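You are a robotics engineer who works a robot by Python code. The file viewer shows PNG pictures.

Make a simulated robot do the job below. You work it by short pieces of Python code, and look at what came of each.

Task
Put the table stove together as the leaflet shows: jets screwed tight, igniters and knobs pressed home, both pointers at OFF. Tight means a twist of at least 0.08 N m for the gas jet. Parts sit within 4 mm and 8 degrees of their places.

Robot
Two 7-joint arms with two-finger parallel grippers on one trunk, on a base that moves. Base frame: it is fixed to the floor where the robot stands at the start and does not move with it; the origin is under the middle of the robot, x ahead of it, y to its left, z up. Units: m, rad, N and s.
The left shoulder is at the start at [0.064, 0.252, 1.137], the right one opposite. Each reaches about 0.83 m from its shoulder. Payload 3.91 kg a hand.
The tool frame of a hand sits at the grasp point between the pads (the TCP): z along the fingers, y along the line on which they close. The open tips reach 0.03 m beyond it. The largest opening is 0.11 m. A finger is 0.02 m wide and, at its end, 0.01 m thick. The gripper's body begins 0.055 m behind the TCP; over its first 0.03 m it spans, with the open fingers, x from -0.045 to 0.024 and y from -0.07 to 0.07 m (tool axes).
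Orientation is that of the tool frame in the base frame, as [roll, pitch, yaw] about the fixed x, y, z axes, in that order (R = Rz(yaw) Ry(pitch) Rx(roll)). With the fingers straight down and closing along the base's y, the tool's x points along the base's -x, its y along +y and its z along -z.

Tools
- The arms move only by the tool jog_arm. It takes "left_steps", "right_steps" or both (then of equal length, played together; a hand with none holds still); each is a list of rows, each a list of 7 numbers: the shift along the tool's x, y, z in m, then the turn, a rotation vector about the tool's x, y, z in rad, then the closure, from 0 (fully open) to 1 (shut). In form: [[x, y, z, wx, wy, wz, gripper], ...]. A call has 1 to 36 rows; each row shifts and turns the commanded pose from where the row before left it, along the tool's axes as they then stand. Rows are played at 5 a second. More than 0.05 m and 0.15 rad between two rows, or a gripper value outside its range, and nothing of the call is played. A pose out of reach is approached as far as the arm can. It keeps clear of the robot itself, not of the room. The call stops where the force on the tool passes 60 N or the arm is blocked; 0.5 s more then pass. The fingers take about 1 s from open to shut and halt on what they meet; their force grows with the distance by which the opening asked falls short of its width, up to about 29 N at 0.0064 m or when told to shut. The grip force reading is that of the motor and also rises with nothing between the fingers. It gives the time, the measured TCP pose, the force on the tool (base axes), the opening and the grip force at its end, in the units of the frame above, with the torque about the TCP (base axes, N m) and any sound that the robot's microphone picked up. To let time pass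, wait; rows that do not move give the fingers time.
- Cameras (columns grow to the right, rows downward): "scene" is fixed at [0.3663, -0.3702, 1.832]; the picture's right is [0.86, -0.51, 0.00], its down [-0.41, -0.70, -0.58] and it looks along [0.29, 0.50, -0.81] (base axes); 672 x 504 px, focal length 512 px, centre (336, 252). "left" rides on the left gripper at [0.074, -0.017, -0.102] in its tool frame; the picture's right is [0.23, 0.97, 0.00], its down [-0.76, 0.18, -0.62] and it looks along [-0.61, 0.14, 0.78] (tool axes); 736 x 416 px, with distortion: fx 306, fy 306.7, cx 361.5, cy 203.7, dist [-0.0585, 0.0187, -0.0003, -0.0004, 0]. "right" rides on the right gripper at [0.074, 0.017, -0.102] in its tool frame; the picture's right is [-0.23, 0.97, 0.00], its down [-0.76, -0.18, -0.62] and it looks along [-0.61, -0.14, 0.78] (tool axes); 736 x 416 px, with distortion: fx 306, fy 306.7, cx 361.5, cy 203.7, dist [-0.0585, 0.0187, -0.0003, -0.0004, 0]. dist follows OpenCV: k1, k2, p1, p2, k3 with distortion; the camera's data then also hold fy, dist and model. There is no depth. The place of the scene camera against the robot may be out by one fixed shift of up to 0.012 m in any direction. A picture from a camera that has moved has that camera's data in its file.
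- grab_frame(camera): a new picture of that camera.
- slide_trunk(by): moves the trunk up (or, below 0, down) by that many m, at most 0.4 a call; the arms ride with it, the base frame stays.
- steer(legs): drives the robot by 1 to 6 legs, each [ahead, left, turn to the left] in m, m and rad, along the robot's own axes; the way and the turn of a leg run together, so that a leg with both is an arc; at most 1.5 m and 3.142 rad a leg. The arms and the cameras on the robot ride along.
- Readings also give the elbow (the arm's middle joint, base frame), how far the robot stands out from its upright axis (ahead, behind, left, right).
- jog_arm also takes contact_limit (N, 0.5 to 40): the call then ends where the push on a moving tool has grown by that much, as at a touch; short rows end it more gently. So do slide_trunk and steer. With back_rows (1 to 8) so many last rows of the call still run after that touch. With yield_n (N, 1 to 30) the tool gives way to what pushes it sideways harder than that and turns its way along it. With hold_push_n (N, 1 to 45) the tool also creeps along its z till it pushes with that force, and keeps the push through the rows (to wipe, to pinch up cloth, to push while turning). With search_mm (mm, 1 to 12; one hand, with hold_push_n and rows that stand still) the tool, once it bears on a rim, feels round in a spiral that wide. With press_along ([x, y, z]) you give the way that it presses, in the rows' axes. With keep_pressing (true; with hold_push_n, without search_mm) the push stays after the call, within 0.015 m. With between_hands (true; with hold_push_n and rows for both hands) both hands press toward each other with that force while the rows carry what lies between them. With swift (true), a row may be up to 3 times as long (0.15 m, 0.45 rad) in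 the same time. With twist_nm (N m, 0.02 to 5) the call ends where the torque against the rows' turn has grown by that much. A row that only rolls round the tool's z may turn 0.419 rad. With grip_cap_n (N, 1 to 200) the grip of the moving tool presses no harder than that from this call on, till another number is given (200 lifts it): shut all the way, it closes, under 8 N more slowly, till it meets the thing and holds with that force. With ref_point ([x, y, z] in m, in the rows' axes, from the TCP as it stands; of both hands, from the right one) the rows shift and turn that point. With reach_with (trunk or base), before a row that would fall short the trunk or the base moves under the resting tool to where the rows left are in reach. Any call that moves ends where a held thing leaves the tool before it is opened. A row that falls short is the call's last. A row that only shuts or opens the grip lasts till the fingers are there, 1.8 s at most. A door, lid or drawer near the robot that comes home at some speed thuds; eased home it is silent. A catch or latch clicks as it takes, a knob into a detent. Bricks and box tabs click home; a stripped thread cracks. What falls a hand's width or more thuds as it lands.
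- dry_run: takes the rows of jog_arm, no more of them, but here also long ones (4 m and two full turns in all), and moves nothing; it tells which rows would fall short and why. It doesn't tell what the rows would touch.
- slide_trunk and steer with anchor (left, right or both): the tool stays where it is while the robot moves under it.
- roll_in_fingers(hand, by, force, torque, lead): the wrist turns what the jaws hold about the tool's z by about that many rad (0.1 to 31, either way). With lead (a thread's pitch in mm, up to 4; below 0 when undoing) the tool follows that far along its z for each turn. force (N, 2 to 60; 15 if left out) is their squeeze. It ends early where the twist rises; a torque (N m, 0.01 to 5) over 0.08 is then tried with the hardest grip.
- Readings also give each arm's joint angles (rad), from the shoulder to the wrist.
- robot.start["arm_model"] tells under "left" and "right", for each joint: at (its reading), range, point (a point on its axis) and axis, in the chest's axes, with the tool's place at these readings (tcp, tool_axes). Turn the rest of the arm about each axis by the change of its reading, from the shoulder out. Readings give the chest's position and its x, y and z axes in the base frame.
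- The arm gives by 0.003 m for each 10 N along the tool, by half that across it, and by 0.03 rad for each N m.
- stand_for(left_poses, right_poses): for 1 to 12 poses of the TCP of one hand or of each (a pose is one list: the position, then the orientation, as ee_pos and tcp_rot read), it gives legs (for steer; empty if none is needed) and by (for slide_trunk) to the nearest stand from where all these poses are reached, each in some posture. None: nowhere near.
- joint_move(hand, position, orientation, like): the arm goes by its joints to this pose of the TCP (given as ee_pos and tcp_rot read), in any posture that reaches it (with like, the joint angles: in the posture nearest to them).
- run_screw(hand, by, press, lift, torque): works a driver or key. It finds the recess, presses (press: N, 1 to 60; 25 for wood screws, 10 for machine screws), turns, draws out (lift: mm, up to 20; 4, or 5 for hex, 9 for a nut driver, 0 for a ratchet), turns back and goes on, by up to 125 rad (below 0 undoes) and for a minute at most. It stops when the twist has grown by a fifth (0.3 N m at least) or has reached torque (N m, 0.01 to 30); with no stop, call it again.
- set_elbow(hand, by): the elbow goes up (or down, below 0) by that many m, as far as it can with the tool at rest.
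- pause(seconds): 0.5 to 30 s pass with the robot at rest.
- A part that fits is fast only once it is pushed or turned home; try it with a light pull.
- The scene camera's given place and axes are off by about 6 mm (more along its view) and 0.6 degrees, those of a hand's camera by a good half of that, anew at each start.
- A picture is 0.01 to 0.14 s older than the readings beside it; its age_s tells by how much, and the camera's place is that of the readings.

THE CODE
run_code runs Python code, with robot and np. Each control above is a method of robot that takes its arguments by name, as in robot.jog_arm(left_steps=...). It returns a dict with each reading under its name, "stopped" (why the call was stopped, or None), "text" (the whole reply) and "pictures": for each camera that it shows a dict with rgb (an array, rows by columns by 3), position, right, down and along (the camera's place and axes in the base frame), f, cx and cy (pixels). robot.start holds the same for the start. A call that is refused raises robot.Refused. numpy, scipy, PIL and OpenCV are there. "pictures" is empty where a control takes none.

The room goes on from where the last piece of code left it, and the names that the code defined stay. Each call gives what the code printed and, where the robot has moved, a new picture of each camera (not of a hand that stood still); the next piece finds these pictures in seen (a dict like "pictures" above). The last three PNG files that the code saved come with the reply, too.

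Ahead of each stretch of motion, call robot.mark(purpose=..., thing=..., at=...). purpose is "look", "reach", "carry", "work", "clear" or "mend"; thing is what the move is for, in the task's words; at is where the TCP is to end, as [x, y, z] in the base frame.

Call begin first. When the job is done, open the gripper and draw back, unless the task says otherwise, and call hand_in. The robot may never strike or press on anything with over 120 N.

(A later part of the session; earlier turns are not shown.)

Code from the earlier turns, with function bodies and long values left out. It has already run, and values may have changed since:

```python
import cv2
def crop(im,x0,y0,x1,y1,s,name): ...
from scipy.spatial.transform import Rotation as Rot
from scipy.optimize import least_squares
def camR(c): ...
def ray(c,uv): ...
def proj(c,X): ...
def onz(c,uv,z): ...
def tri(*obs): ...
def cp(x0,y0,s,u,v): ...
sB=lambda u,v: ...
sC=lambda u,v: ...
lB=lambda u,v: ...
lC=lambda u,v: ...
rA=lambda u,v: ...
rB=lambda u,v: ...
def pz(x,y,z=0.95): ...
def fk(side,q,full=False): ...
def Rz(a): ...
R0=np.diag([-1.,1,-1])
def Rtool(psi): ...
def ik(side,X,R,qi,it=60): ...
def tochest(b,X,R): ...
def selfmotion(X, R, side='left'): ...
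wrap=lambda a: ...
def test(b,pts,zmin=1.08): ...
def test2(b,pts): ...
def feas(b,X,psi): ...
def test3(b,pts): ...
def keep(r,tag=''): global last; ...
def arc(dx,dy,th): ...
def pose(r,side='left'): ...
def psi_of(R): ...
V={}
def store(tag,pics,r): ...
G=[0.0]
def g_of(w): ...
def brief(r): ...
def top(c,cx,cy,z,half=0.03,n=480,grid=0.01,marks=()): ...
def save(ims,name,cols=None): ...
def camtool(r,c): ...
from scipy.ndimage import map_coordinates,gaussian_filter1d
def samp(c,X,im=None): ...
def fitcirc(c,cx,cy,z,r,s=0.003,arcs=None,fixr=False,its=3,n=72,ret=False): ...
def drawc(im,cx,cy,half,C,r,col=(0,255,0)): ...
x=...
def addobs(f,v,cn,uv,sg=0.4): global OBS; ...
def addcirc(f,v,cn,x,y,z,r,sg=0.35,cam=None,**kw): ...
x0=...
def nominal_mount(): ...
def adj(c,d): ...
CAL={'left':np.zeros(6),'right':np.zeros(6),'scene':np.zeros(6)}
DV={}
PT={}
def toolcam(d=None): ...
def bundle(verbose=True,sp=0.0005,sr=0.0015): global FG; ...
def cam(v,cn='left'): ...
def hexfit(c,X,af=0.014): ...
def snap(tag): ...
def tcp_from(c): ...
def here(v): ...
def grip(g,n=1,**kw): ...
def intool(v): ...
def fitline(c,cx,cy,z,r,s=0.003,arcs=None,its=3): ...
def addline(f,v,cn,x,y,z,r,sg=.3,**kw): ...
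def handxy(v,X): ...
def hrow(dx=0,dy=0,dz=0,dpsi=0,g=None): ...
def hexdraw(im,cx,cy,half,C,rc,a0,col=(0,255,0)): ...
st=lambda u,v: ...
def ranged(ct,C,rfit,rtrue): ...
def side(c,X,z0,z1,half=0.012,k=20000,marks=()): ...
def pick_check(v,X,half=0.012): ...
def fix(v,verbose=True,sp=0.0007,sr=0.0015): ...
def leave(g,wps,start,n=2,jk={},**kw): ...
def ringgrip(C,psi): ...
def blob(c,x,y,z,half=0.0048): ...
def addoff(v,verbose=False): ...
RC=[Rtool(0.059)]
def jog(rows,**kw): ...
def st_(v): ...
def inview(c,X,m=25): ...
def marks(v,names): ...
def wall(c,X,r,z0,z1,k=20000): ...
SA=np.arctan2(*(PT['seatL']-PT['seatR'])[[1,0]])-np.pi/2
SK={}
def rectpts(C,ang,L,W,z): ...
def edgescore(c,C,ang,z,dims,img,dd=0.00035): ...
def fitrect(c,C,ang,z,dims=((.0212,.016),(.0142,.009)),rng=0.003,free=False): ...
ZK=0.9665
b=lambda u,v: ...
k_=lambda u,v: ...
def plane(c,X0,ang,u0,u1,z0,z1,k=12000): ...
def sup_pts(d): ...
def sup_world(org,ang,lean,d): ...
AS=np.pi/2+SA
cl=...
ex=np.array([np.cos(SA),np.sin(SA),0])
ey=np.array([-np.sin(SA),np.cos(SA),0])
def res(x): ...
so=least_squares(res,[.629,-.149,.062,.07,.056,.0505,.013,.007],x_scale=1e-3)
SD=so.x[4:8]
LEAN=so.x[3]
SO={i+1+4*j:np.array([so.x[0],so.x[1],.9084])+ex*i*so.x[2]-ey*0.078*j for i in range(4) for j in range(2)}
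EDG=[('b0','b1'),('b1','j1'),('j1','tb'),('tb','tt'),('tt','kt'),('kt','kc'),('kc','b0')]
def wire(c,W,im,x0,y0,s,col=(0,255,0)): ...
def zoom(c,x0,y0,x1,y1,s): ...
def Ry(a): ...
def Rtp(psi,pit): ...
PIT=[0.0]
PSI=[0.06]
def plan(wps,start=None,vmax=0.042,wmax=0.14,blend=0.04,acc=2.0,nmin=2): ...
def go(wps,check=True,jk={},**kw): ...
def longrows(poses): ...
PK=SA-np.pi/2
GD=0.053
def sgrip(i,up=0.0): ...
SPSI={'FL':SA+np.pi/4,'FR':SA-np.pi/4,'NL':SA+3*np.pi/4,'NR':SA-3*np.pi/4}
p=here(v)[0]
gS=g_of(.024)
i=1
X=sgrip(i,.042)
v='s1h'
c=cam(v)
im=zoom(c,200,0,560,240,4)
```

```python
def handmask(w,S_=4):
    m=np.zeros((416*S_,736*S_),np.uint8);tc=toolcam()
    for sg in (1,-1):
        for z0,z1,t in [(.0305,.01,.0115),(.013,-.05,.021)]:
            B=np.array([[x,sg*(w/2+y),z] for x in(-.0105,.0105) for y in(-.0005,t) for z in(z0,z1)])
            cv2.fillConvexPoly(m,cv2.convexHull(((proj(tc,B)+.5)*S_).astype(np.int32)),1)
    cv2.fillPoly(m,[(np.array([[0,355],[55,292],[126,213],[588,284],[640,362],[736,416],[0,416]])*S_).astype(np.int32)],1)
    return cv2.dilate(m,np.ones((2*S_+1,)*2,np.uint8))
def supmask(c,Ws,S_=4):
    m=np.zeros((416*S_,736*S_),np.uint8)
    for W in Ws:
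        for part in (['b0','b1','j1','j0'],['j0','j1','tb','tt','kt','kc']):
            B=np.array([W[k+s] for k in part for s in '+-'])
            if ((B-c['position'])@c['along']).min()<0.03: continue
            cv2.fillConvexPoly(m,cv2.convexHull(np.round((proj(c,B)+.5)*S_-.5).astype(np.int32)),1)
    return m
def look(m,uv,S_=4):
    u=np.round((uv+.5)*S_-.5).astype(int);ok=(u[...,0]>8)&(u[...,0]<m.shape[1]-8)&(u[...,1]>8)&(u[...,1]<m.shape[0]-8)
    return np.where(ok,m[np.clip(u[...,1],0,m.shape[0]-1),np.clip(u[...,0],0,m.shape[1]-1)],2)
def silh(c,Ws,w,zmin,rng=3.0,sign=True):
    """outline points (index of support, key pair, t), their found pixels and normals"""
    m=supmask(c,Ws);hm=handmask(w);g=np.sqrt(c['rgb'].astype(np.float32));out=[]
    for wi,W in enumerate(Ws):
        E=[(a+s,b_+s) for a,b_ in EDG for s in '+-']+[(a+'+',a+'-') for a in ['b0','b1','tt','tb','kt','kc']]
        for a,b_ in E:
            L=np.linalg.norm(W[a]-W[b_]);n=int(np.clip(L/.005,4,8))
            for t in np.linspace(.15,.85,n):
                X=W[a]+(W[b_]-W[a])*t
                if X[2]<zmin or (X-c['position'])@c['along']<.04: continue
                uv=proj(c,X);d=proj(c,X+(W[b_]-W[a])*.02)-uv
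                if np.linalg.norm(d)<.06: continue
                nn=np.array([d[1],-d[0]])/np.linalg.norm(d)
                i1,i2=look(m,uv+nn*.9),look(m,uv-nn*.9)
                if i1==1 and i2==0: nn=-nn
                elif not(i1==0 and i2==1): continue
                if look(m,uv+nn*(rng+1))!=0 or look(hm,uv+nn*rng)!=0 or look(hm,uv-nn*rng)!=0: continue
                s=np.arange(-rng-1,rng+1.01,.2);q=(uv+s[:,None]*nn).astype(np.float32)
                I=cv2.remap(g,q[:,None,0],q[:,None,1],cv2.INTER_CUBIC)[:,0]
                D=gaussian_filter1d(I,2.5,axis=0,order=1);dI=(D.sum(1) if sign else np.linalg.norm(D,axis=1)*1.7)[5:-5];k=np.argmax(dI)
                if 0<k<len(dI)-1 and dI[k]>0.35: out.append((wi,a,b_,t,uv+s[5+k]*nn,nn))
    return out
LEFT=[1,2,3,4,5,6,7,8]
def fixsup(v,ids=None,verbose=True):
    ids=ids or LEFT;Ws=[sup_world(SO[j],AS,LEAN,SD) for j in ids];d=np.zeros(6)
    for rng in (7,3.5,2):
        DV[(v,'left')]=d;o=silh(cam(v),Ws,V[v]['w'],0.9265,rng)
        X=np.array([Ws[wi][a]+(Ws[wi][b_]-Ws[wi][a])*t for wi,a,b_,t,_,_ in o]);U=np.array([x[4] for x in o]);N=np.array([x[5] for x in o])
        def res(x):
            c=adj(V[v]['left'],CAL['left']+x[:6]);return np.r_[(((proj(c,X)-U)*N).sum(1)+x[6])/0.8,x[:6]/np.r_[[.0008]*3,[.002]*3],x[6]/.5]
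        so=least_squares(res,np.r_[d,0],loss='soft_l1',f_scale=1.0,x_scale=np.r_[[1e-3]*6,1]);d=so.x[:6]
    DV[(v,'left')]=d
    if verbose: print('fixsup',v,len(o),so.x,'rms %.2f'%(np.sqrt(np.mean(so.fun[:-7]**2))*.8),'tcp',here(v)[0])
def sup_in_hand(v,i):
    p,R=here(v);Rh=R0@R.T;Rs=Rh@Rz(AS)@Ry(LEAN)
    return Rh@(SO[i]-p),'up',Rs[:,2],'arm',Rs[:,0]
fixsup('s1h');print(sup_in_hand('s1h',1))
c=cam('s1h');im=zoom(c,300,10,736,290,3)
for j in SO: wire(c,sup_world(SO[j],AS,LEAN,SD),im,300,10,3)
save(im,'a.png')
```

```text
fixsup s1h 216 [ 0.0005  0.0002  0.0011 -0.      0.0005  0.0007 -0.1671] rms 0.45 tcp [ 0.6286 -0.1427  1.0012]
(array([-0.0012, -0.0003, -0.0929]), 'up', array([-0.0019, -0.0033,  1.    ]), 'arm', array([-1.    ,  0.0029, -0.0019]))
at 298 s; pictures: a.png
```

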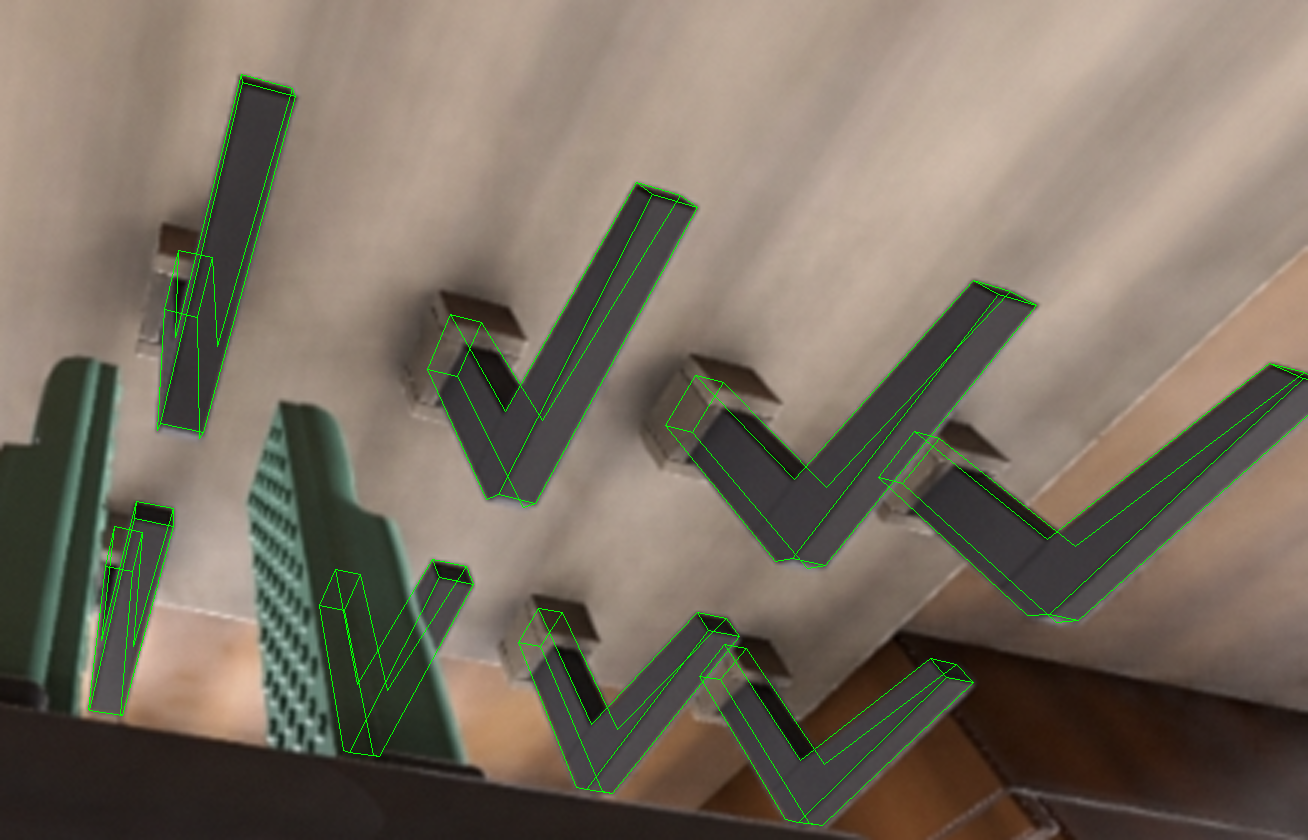

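```python
vs=['bLh','bLg','cSh','kLh','kLg','j2h','j2g','s1h','rBh']
for v in vs: fixsup(v)
data={}
Ws=[sup_world(SO[j],AS,LEAN,SD) for j in LEFT]
for v in vs: data[v]=silh(cam(v),Ws,V[v]['w'],0.9265,2)
def resj(x):
    org=np.array([x[0],x[1],.9084]);Ws=[sup_world(org+ex*((j-1)%4)*x[2]-ey*((j-1)//4)*x[3],AS+x[9],x[4],x[5:9]) for j in LEFT];e=[]
    for n,v in enumerate(vs):
        d=x[11+6*n:17+6*n];o=data[v];c=adj(V[v]['left'],CAL['left']+d)
        X=np.array([Ws[wi][a]+(Ws[wi][b_]-Ws[wi][a])*t for wi,a,b_,t,_,_ in o]);U=np.array([y[4] for y in o]);N=np.array([y[5] for y in o])
        e+=[(((proj(c,X)-U)*N).sum(1)+x[10])/0.8,d/np.r_[[.0006]*3,[.0015]*3]]
    return np.concatenate(e)
x0=np.r_[SO[1][:2],.062,.078,LEAN,SD,0,0,np.ravel([DV[(v,'left')] for v in vs])]
so=least_squares(resj,x0,loss='soft_l1',x_scale=1e-3);x=so.x;print(x[:11],np.sqrt(np.diag(np.linalg.inv(so.jac.T@so.jac)))[:11])
SO={j:np.array([x[0],x[1],.9084])+ex*((j-1)%4)*x[2]-ey*((j-1)//4)*x[3] for j in LEFT};LEAN0=LEAN;LEAN=x[4];SD=x[5:9]
fixsup('s1h');print(sup_in_hand('s1h',1))
```

```text
fixsup bLh 114 [-0.0003 -0.0008 -0.      0.0002  0.0001 -0.0029 -0.2182] rms 0.25 tcp [ 0.5605 -0.2027  0.9714]
fixsup bLg 88 [-0.0006 -0.0008 -0.0004  0.0006 -0.0004 -0.0007 -0.0923] rms 0.26 tcp [ 0.5605 -0.2024  0.9434]
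fixsup cSh 13 [-0.001  -0.0001  0.      0.0001 -0.0007  0.0001 -0.0029] rms 0.22 tcp [ 0.5727 -0.1349  0.9717]
fixsup kLh 58 [ 0.0001 -0.0006  0.0006 -0.0003  0.0011  0.0001 -0.0325] rms 0.34 tcp [0.7852 0.0004 0.9728]
fixsup kLg 31 [-0.0006 -0.0003  0.0001  0.0004 -0.0003  0.0002 -0.0774] rms 0.22 tcp [ 0.7853 -0.0013  0.944 ]
fixsup j2h 38 [-0.     -0.0005  0.0007  0.0003  0.0005  0.0007  0.2545] rms 0.23 tcp [ 0.7523 -0.0549  0.9744]
fixsup j2g 7 [ 0.0009  0.0002  0.001  -0.      0.0012 -0.0002  0.2007] rms 0.21 tcp [ 0.7528 -0.0538  0.9431]
fixsup s1h 216 [ 0.0005  0.0002  0.0011 -0.      0.0005  0.0007 -0.1671] rms 0.45 tcp [ 0.6286 -0.1427  1.0012]
Traceback (most recent call last):
  File "code97", line 3, in <module>
    for v in vs: fixsup(v)
                 ~~~~~~^^^
  File "code96", line 51, in fixsup
    so=least_squares(res,np.r_[d,0],loss='soft_l1',f_scale=1.0,x_scale=np.r_[[1e-3]*6,1]);d=so.x[:6]
  File "code96", line 50, in res
    c=adj(V[v]['left'],CAL['left']+x[:6]);return np.r_[(((proj(c,X)-U)*N).sum(1)+x[6])/0.8,x[:6]/np.r_[[.0008]*3,[.002]*3],x[6]/.5]
                                                          ~~~~^^^^^
  File "code3", line 14, in proj
    X=np.asarray(X,float); q=(X-c['position'])@camR(c).T
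                              ~^~~~~~~~~~~~~~
ValueError: operands could not be broadcast together with shapes (0,) (3,)
at 298 s; pictures: none, as the robot has not moved
```

```python
vs=['bLh','bLg','kLh','kLg','j2h','s1h']
data={}
Ws=[sup_world(SO[j],AS,LEAN,SD) for j in LEFT]
for v in vs: data[v]=silh(cam(v),Ws,V[v]['w'],0.9265,2)
def resj(x):
    org=np.array([x[0],x[1],.9084]);Ws=[sup_world(org+ex*((j-1)%4)*x[2]-ey*((j-1)//4)*x[3],AS+x[9],x[4],x[5:9]) for j in LEFT];e=[]
    for n,v in enumerate(vs):
        d=x[11+6*n:17+6*n];o=data[v];c=adj(V[v]['left'],CAL['left']+d)
        X=np.array([Ws[wi][a]+(Ws[wi][b_]-Ws[wi][a])*t for wi,a,b_,t,_,_ in o]);U=np.array([y[4] for y in o]);N=np.array([y[5] for y in o])
        e+=[(((proj(c,X)-U)*N).sum(1)+x[10])/0.8,d/np.r_[[.0006]*3,[.0015]*3]]
    return np.concatenate(e)
x0=np.r_[SO[1][:2],.062,.078,LEAN,SD,0,0,np.ravel([DV[(v,'left')] for v in vs])]
so=least_squares(resj,x0,loss='soft_l1',x_scale=1e-3);x=so.x;print(x[:11],np.sqrt(np.diag(np.linalg.inv(so.jac.T@so.jac)))[:11])
SO={j:np.array([x[0],x[1],.9084])+ex*((j-1)%4)*x[2]-ey*((j-1)//4)*x[3] for j in LEFT};LEAN=x[4];SD=x[5:9]
fixsup('s1h');print(sup_in_hand('s1h',1))
```

```text
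[ 0.6283 -0.1482  0.0619  0.0781  0.079   0.0581  0.0496  0.0134  0.0076 -0.0032 -0.1985] [0.0003 0.0004 0.0001 0.0002 0.0031 0.0004 0.0002 0.0001 0.0001 0.0023 0.1113]
fixsup s1h 217 [ 0.0006  0.0004  0.0005 -0.0005  0.0005  0.0007 -0.1693] rms 0.45 tcp [ 0.6287 -0.1425  1.0018]
(array([-0.0012, -0.0004, -0.0936]), 'up', array([-0.0053, -0.0032,  1.    ]), 'arm', array([-1.    ,  0.0029, -0.0053]))
at 298 s; pictures: none, as the robot has not moved
```

```python
i=1
def down_to_support(i,v):
    X=sgrip(i);robot.mark(purpose='reach',thing='pan support',at=[float(t) for t in X])
    p=here(v)[0];e=(sgrip(i,np.linalg.norm(p-X))-p)*0.2   # leave a fifth of the side error
    r=go([(sgrip(i,.022)-e,PK,None,-LEAN),(X-e,PK,None,-LEAN)],start=(p,RC[0]),vmax=0.016)
    v='s%dg'%i;snap(v);fixsup(v);s=sup_in_hand(v,i);print(s);return r,s
r,s=down_to_support(1,'s1h')
c=cam('s1g');im=zoom(c,300,0,560,260,4)
for j in SO: wire(c,sup_world(SO[j],AS,LEAN,SD),im,300,0,4)
save(im,'a.png')
```

```text
t 299.3 p [ 0.6281 -0.1437  0.9606] psi -1.509 tilt [-0.077 -0.008] F [0.0, 0.7, 0.7] T [0.03, -0.03, 0.0] w 0.0241 gf 0.0 stop: None
    ["left joints allow a turn about the tool's z of: [2.967, -2.967]", 'stops so far: 2']
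fixsup s1g 149 [-0.0001  0.0003  0.0004  0.0002  0.0003 -0.0014 -0.0365] rms 0.43 tcp [ 0.6289 -0.1434  0.9611]
(array([ 0.0007, -0.0011, -0.0529]), 'up', array([-0.002 ,  0.0043,  1.    ]), 'arm', array([-1.    ,  0.0028, -0.002 ]))
at 299 s; pictures: scene, left, a.png
```

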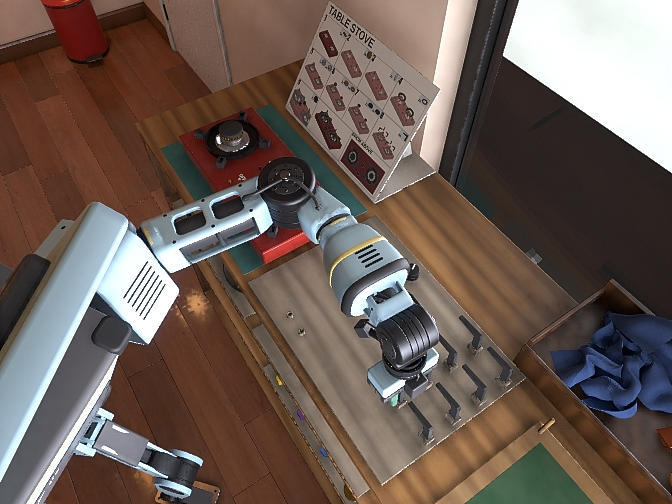

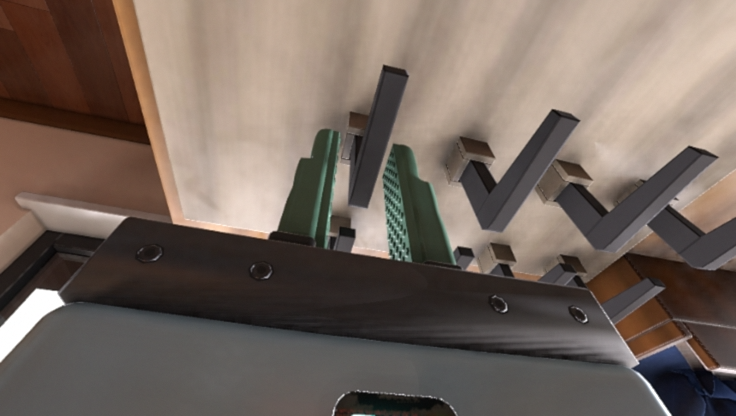

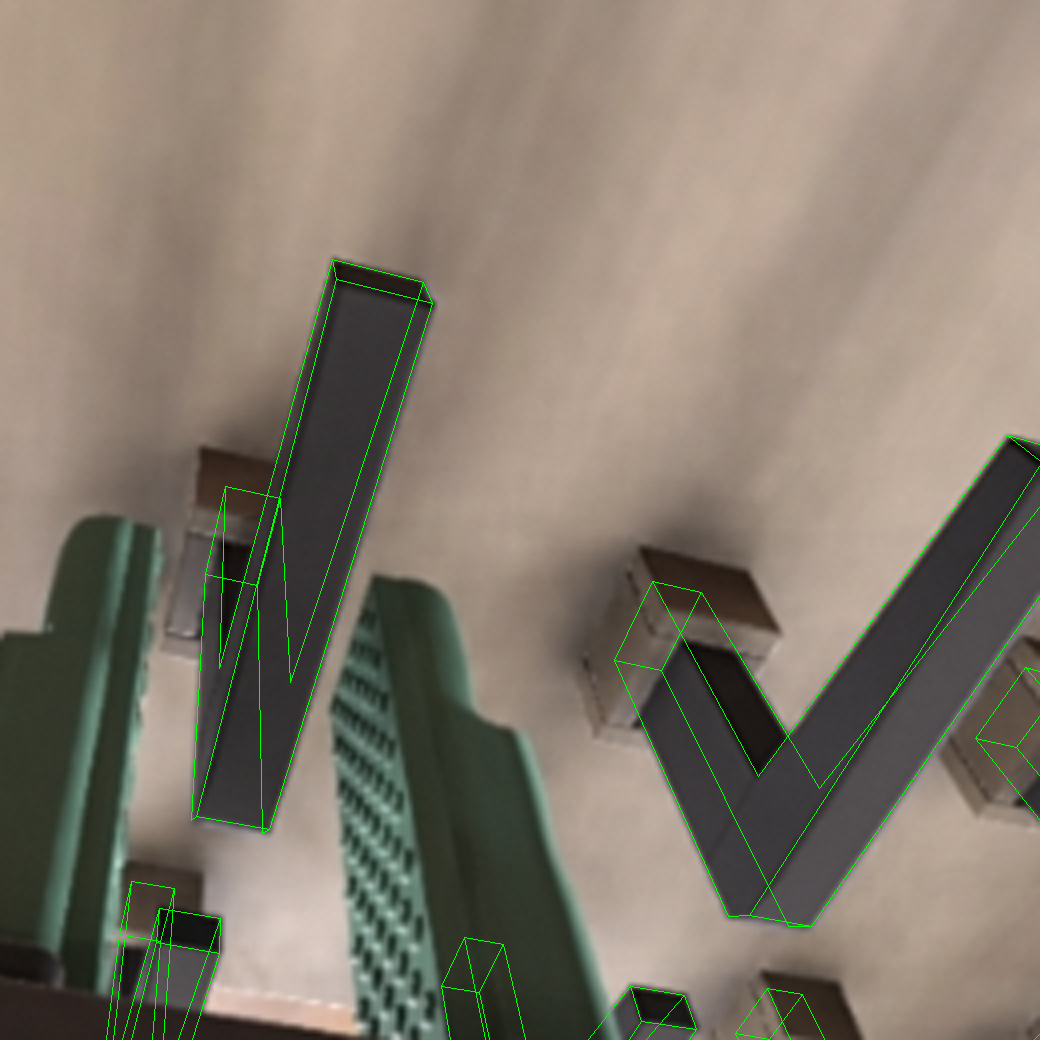

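```python
def fit_held(v,s0,sign=True):
    ct=intool(v);x=np.array([s0[0],0,0,0.])   # x, y, pitch, yaw
    Wf=lambda x:sup_world(np.array([x[0],x[1],s0[2]]),np.pi+x[3],x[2],SD)
    for rng in (3.5,2):
        o=silh(ct,[Wf(x)],V[v]['w'],-1,rng,sign)
        if len(o)<5: print('few');return x
        U=np.array([y[4] for y in o]);N=np.array([y[5] for y in o])
        def res(x):
            W=Wf(x);X=np.array([W[a]+(W[b_]-W[a])*t for _,a,b_,t,_,_ in o]);return np.r_[(((proj(ct,X)-U)*N).sum(1)-.15)/.5,(x-[s0[0],0,0,0])/[.001,.0005,.01,.01]]
        x=least_squares(res,x,loss='soft_l1',x_scale=1e-3).x
    print('held',v,len(o),x);return x
def carry_support(i,k,s):
    r=jog([hrow(0,.7*s[0][1]),hrow(g=1.0)]);v='s%dc'%i;snap(v);fixsup(v,[j for j in LEFT if j!=i]or None);s=sup_in_hand(v,i);print(s)
    assert 0.004<r['left_gripper_width']<0.010
    fit_held(v,s[0]);LEFT.remove(i)
    p=here(v)[0];up=Rz(AS)@Ry(LEAN)@np.array([0,0,1.]);C=SK[k][0];psi=SPSI[k[1:]];H=[C[0],C[1],ZK+GD+.012]
    robot.mark(purpose='carry',thing='pan support',at=[float(t) for t in H])
    a=p+up*.036;f=lambda t:PK+(psi-PK)*t;big=abs(psi-PK)>3
    r=go([(a,PK,None,-LEAN),((a[0]+.1*(C[0]-a[0]),a[1]+.1*(C[1]-a[1]),1.075),f(.13),None,-LEAN*.5),((C[0],C[1],1.078),f(.96 if big else 1),None,0),(H,psi,None,0)],start=(p,RC[0]),wmax=0.148,vmax=0.045,blend=0.025,acc=1.5)
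    v='s%dp'%i;snap(v);return r,s
r,s=carry_support(1,'LNL',s)
def showheld(v,s,k,name='a.png'):
    ct=intool(v);im=zoom(ct,290,50,450,220,6);W=sup_world(np.array([s[0][0],0,s[0][2]]),np.pi,0,SD);raw=im.copy();wire(ct,W,im,290,50,6)
    c=cam(v);f=lambda X:tuple(int(round(t)) for t in (proj(c,X)-[290,50]+.5)*6-.5)
    for L,Wd in [(.022,.016),(.0145,.0085)]:
        Q=rectpts(*SK[k],L,Wd,ZK)
        for a in range(4): cv2.line(im,f(Q[a]),f(Q[(a+1)%4]),(255,255,0),1)
    save([raw,im],name)
showheld('s1p',s,'LNL')
```

```text
t 300.0 p [ 0.6269 -0.1433  0.9599] psi -1.510 tilt [-0.077 -0.008] F [0.1, -0.4, -0.5] T [0.01, 0.0, -0.03] w 0.0079 gf 29.3 stop: None
    ["left joints allow a turn about the tool's z of: [2.967, -2.967]", 'stops so far: 2']
fixsup s1c 123 [ 0.0009  0.0004  0.0014 -0.0004  0.002   0.0012 -0.0553] rms 0.45 tcp [ 0.628  -0.1437  0.9607]
(array([ 0.0004, -0.0002, -0.0525]), 'up', array([-0.0009,  0.0057,  1.    ]), 'arm', array([-1.    ,  0.0023, -0.0009]))
held s1c 16 [ 0.      0.0001 -0.0027  0.0102]
t 306.2 p [0.567 0.654 1.032] psi 2.419 tilt [-0.002  0.   ] F [-0.4, 0.0, -1.4] T [-0.03, 0.01, -0.02] w 0.0079 gf 29.3 stop: None
    ["left joints allow a turn about the tool's z of: [5.061, -0.873]", 'stops so far: 2']
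at 306 s; pictures: scene, left, a.png
```

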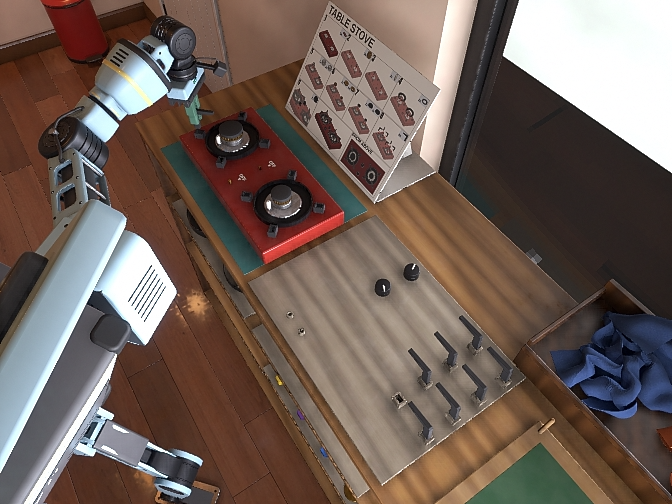

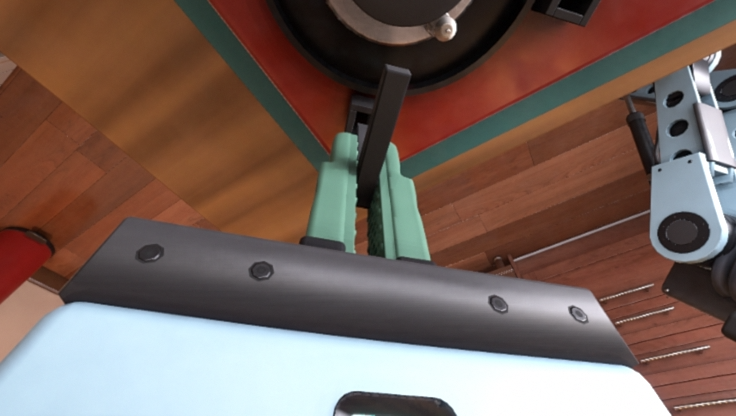

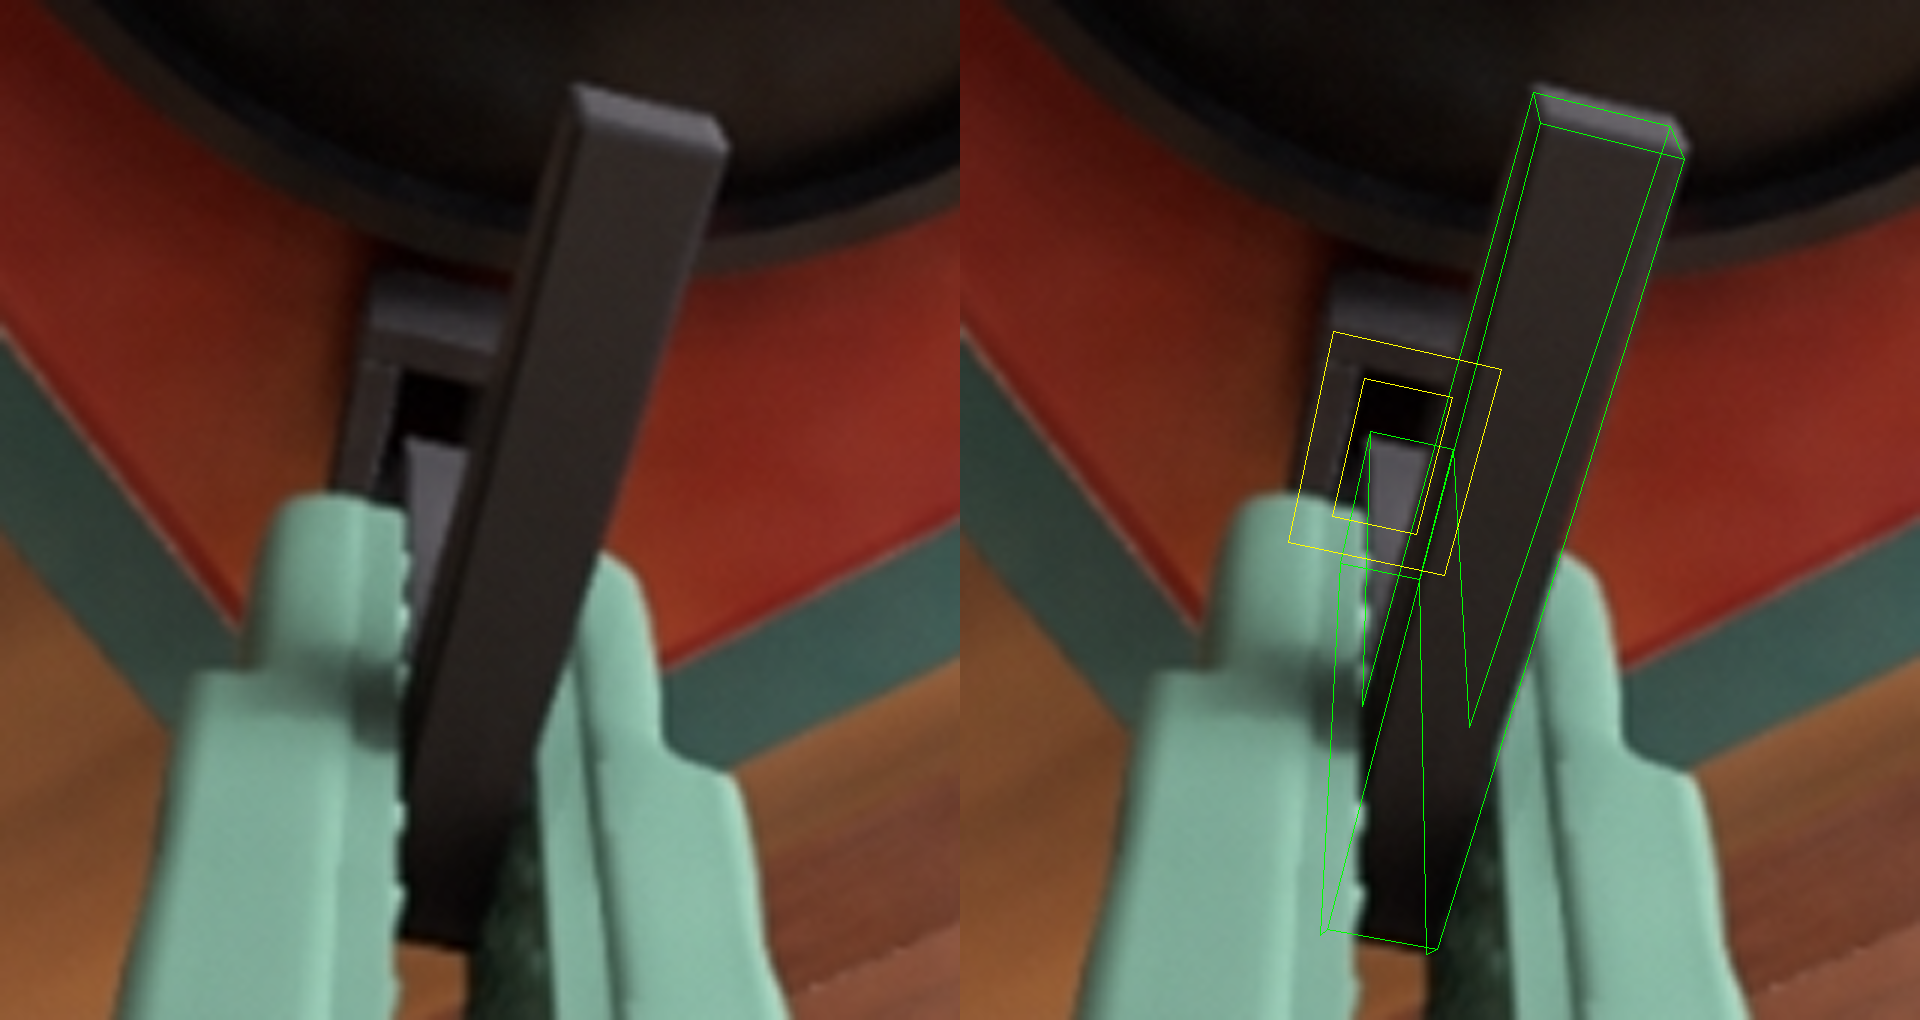

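```python
v='s1p';ct=intool(v);zt=(here(v)[0][2]+pose(last)[0][2])/2
leg=onz(ct,cp(290,50,6,406,437),-.0527);sock=onz(ct,cp(290,50,6,399,369),ZK-zt)
print(zt,leg,sock,'move',sock[:2]+.0005-leg[:2],'model',handxy(v,PT['LNL']))
print(fitrect(cam(v),*SK['LNR'],ZK),PT['LNR'])
save([top(ct,0,0,-.0527,.02,600,.005),top(ct,0,0,ZK-zt,.02,600,.005)],'a.png')
```

```text
1.030866737772431 [-0.0056 -0.0041 -0.0527] [-0.007  -0.0052 -0.0644] move [-0.0009 -0.0007] model [ 0.0005 -0.0004 -0.0632]
(array([0.576 , 0.5363, 0.9665]), np.float64(1.2043931484222412)) [0.5752 0.5359 0.9665]
at 306 s; pictures: a.png
```

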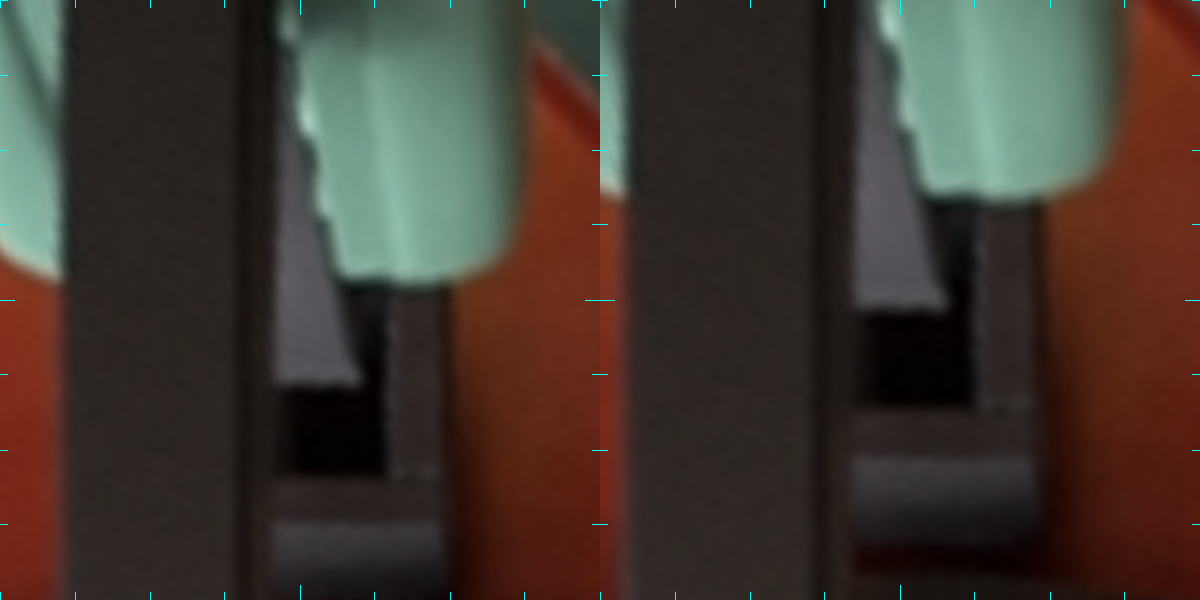

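```python
r=jog([hrow(-.0007,-.0004,-.004),hrow(dz=-.0035),hrow(dz=-.0015)])
v='s1q';snap(v);ct=intool(v);zt=(here(v)[0][2]+pose(last)[0][2])/2;print(zt)
def pairview(v,zl,zt,name='a.png'):
    ct=intool(v);ims=[]
    for z in (zl,ZK-zt):
        im=top(ct,-.005,-.003,z,.012,720,.001);im=np.clip(255*(im/255.)**.6*1.2,0,255).astype(np.uint8);ims.append(im)
    save(ims,name)
pairview(v,-.0527,zt)
```

```text
t 307.1 p [0.5689 0.6533 1.0215] psi 2.419 tilt [-0.002  0.   ] F [-0.5, 0.4, -1.2] T [-0.02, 0.01, -0.02] w 0.0079 gf 29.0 stop: None
    ["left joints allow a turn about the tool's z of: [5.061, -0.873]", 'stops so far: 2']
1.0212869844372723
at 307 s; pictures: scene, left, a.png
```

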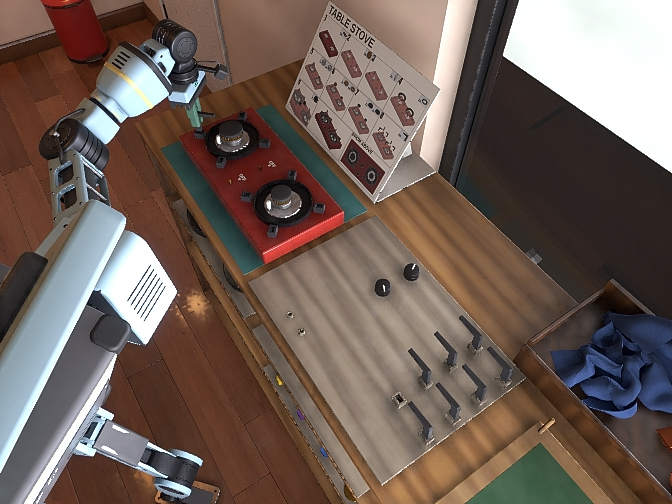

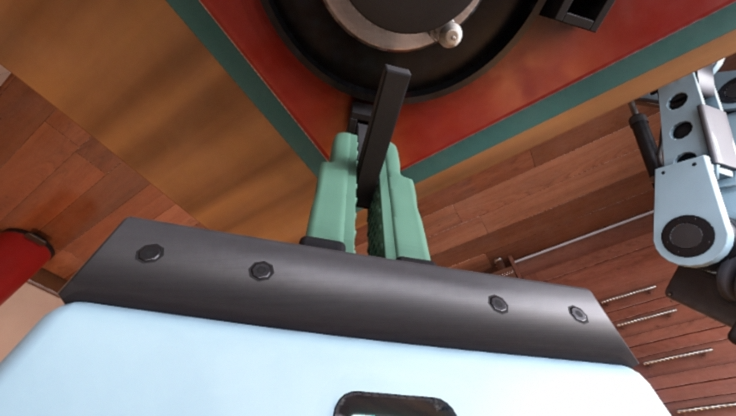

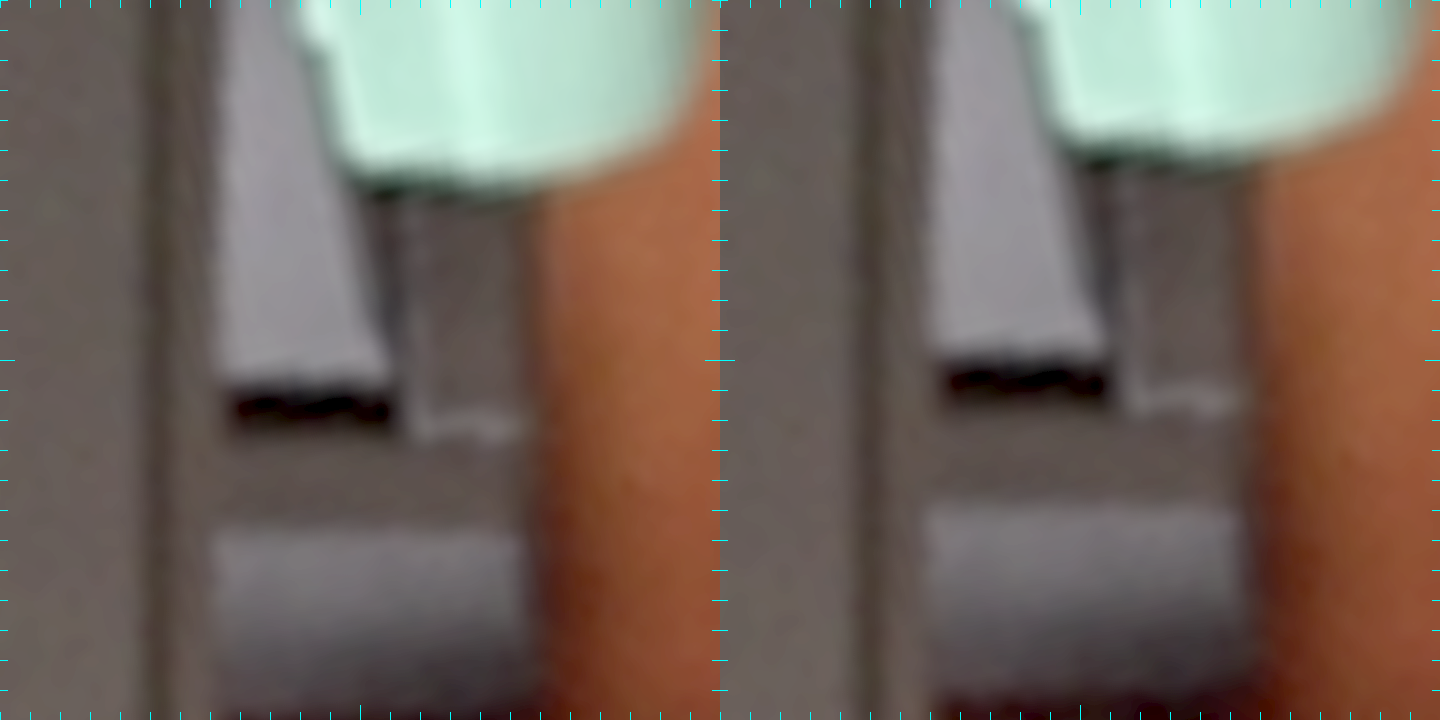

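```python
p,R=pose(last)
print(p, PSI, PIT, G, LEFT)
robot.mark(purpose='carry',thing='pan support 1',at=[float(p[0]),float(p[1]),1.003])
rows=[hrow(-0.0002,0.0002,-0.002,0,G[0] if isinstance(G,list) else G)]+[hrow(0,0,-0.003,0,G[0] if isinstance(G,list) else G) for _ in range(7)]
print(rows[0])
```

```text
[0.5689 0.6533 1.0215] [np.float64(2.415290645306074)] [np.float64(0.0)] [1.0] [2, 3, 4, 5, 6, 7, 8]
[0.0002, 0.0002, 0.002, 0, 0, 0.0, 1.0]
at 307 s; pictures: none, as the robot has not moved
```

```python
r=jog(rows,contact_limit=4)
print(r['text'])
```

```text
t 308.3 p [0.5689 0.6539 1.0187] psi 2.417 tilt [-0.002  0.   ] F [-0.1, -0.4, -0.4] T [0.06, 0.03, -0.05] w 0.0079 gf 29.1 stop: stopped in row 4 (left hand): the force on the tool changed by as much as was asked; the commanded pose now lies on the row's line, as far along as the tool got
    ["left joints allow a turn about the tool's z of: [5.061, -0.873]", 'stops so far: 2', "stopped in row 4 (left hand): the force on the tool changed by as much as was asked; the commanded pose now lies on the row's line, as far along as the tool got"]
time_s: 308.3
left_ee_pos: [0.5689, 0.6539, 1.0187]
left_tcp_rot: [3.14, -0.001, -0.725]
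left_ft_force: [-0.1, -0.4, -0.4]
left_ft_torque: [0.06, 0.03, -0.05]
left_gripper_width: 0.0079
left_grasp_force: 29.1
left_joint angles: [-0.998, 0.752, 1.829, 1.271, 1.386, -1.866, 2.1]
left_elbow: [0.2994, 0.5319, 1.1222]
right_ee_pos: [0.1343, -0.2988, 1.1278]
right_tcp_rot: [-3.141, 0.0, 2.302]
right_ft_force: [-0.2, 0.0, 0.3]
right_ft_torque: [-0.02, -0.01, -0.03]
right_gripper_width: 0.1097
right_grasp_force: 0.1
right_joint angles: [2.37, 0.791, -1.342, 2.192, -1.089, 1.798, -1.656]
right_elbow: [-0.1199, -0.4539, 1.2355]
left joints allow a turn about the tool's z of: [5.061, -0.873]
trunk travel left (down, up): [-0.406, 0.108]
robot x, y, heading: [0.0314, 0.0819, -0.841]
stands out: [0.401, 0.289, 0.841, 0.538]
chest position: [0.0609, 0.0474, 1.1521]
chest axes: [[0.5976, -0.6693, -0.4415], [0.746, 0.666, 0.0001], [0.294, -0.3294, 0.8973]]
stops so far: 2
stopped in row 4 (left hand): the force on the tool changed by as much as was asked; the commanded pose now lies on the row's line, as far along as the tool got
at 308 s; pictures: scene, left
```

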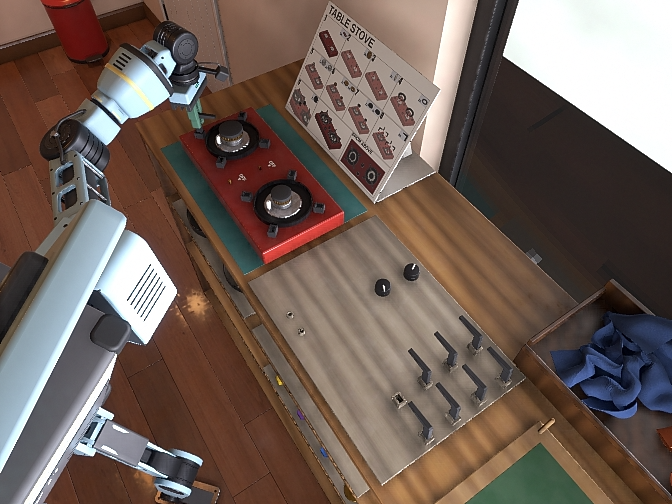

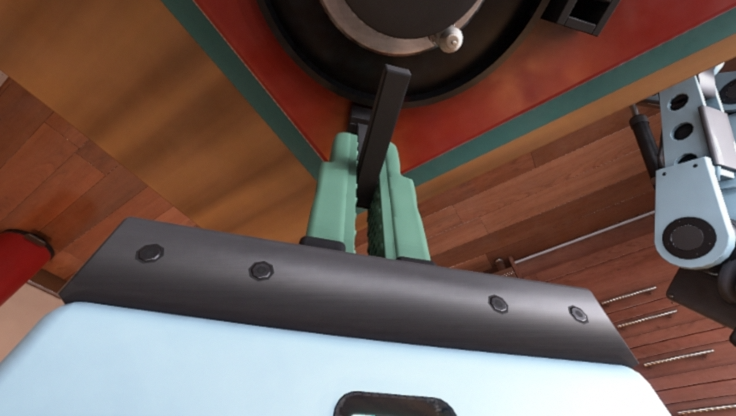

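```python
snap('s1r');pairview('s1r',-0.0527,1.019)
ct=intool('s1r');save([zoom(ct,320,70,420,170,9)],'b.png')
print(here('s1r')[0])
```

```text
[0.5702 0.6516 1.0191]
at 308 s; pictures: a.png, b.png
```

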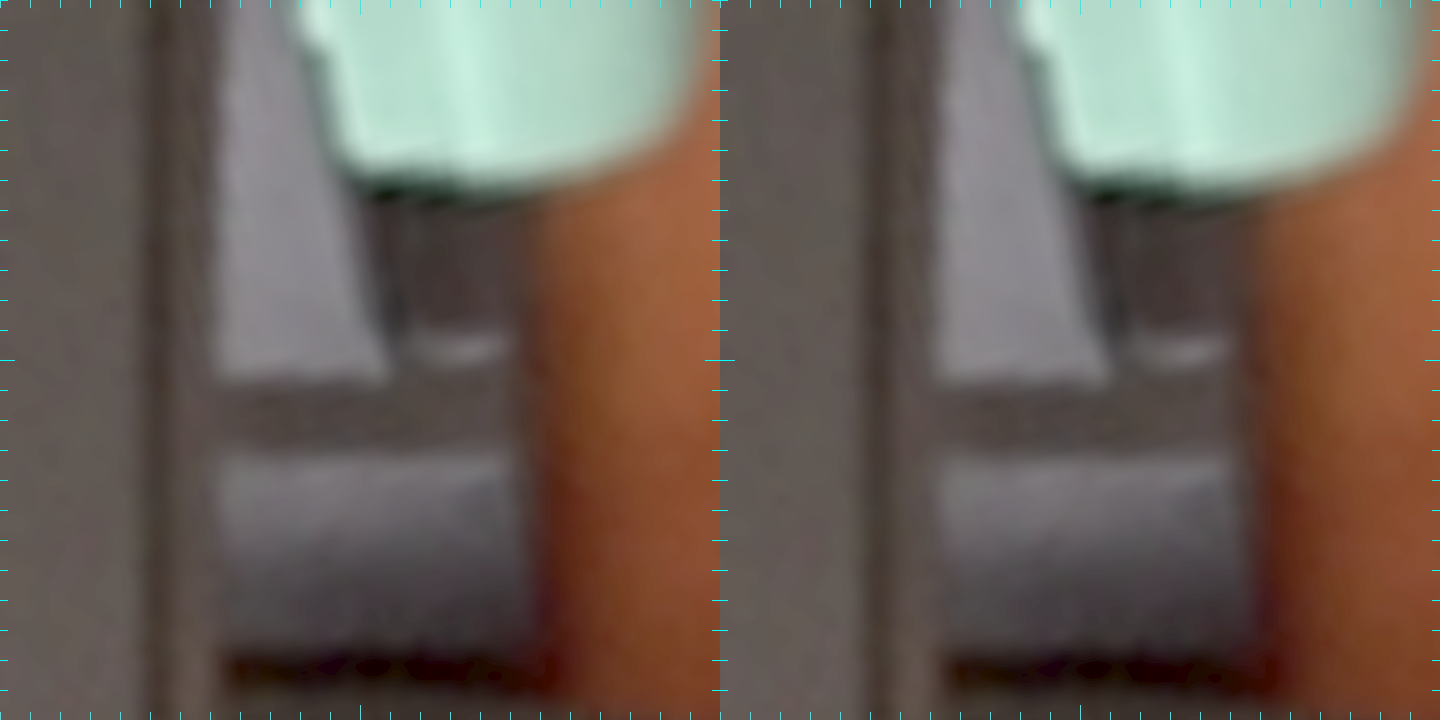

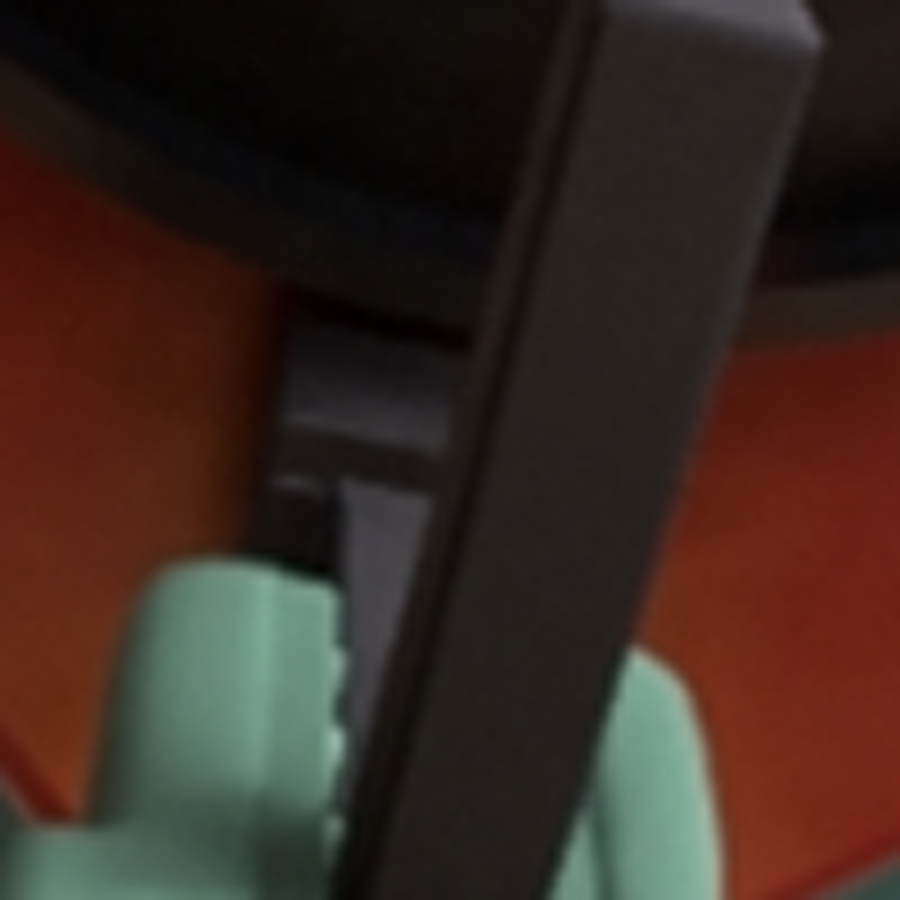

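```python
robot.mark(purpose='carry',thing='pan support 1',at=[0.5676,0.655,1.003])
rows=[hrow(0.0017,-0.0002,0.0003),hrow(0,0,-0.001)]+[hrow(0,0,-0.003) for _ in range(6)]
r=jog(rows,contact_limit=4)
snap('s1s');pairview('s1s',-0.0527,float(r['left_ee_pos'][2]))
```

```text
t 310.7 p [0.5682 0.6548 1.0023] psi 2.416 tilt [-0.005  0.003] F [-1.5, -1.9, 0.4] T [-0.09, 0.05, 0.02] w 0.0079 gf 29.3 stop: stopped in row 8 (left hand): the force on the tool changed by as much as was asked; the commanded pose now lies on the row's line, as far along as the tool got
    ["left joints allow a turn about the tool's z of: [5.061, -0.873]", 'stops so far: 2', "stopped in row 8 (left hand): the force on the tool changed by as much as was asked; the commanded pose now lies on the row's line, as far along as the tool got"]
at 311 s; pictures: scene, left, a.png
```

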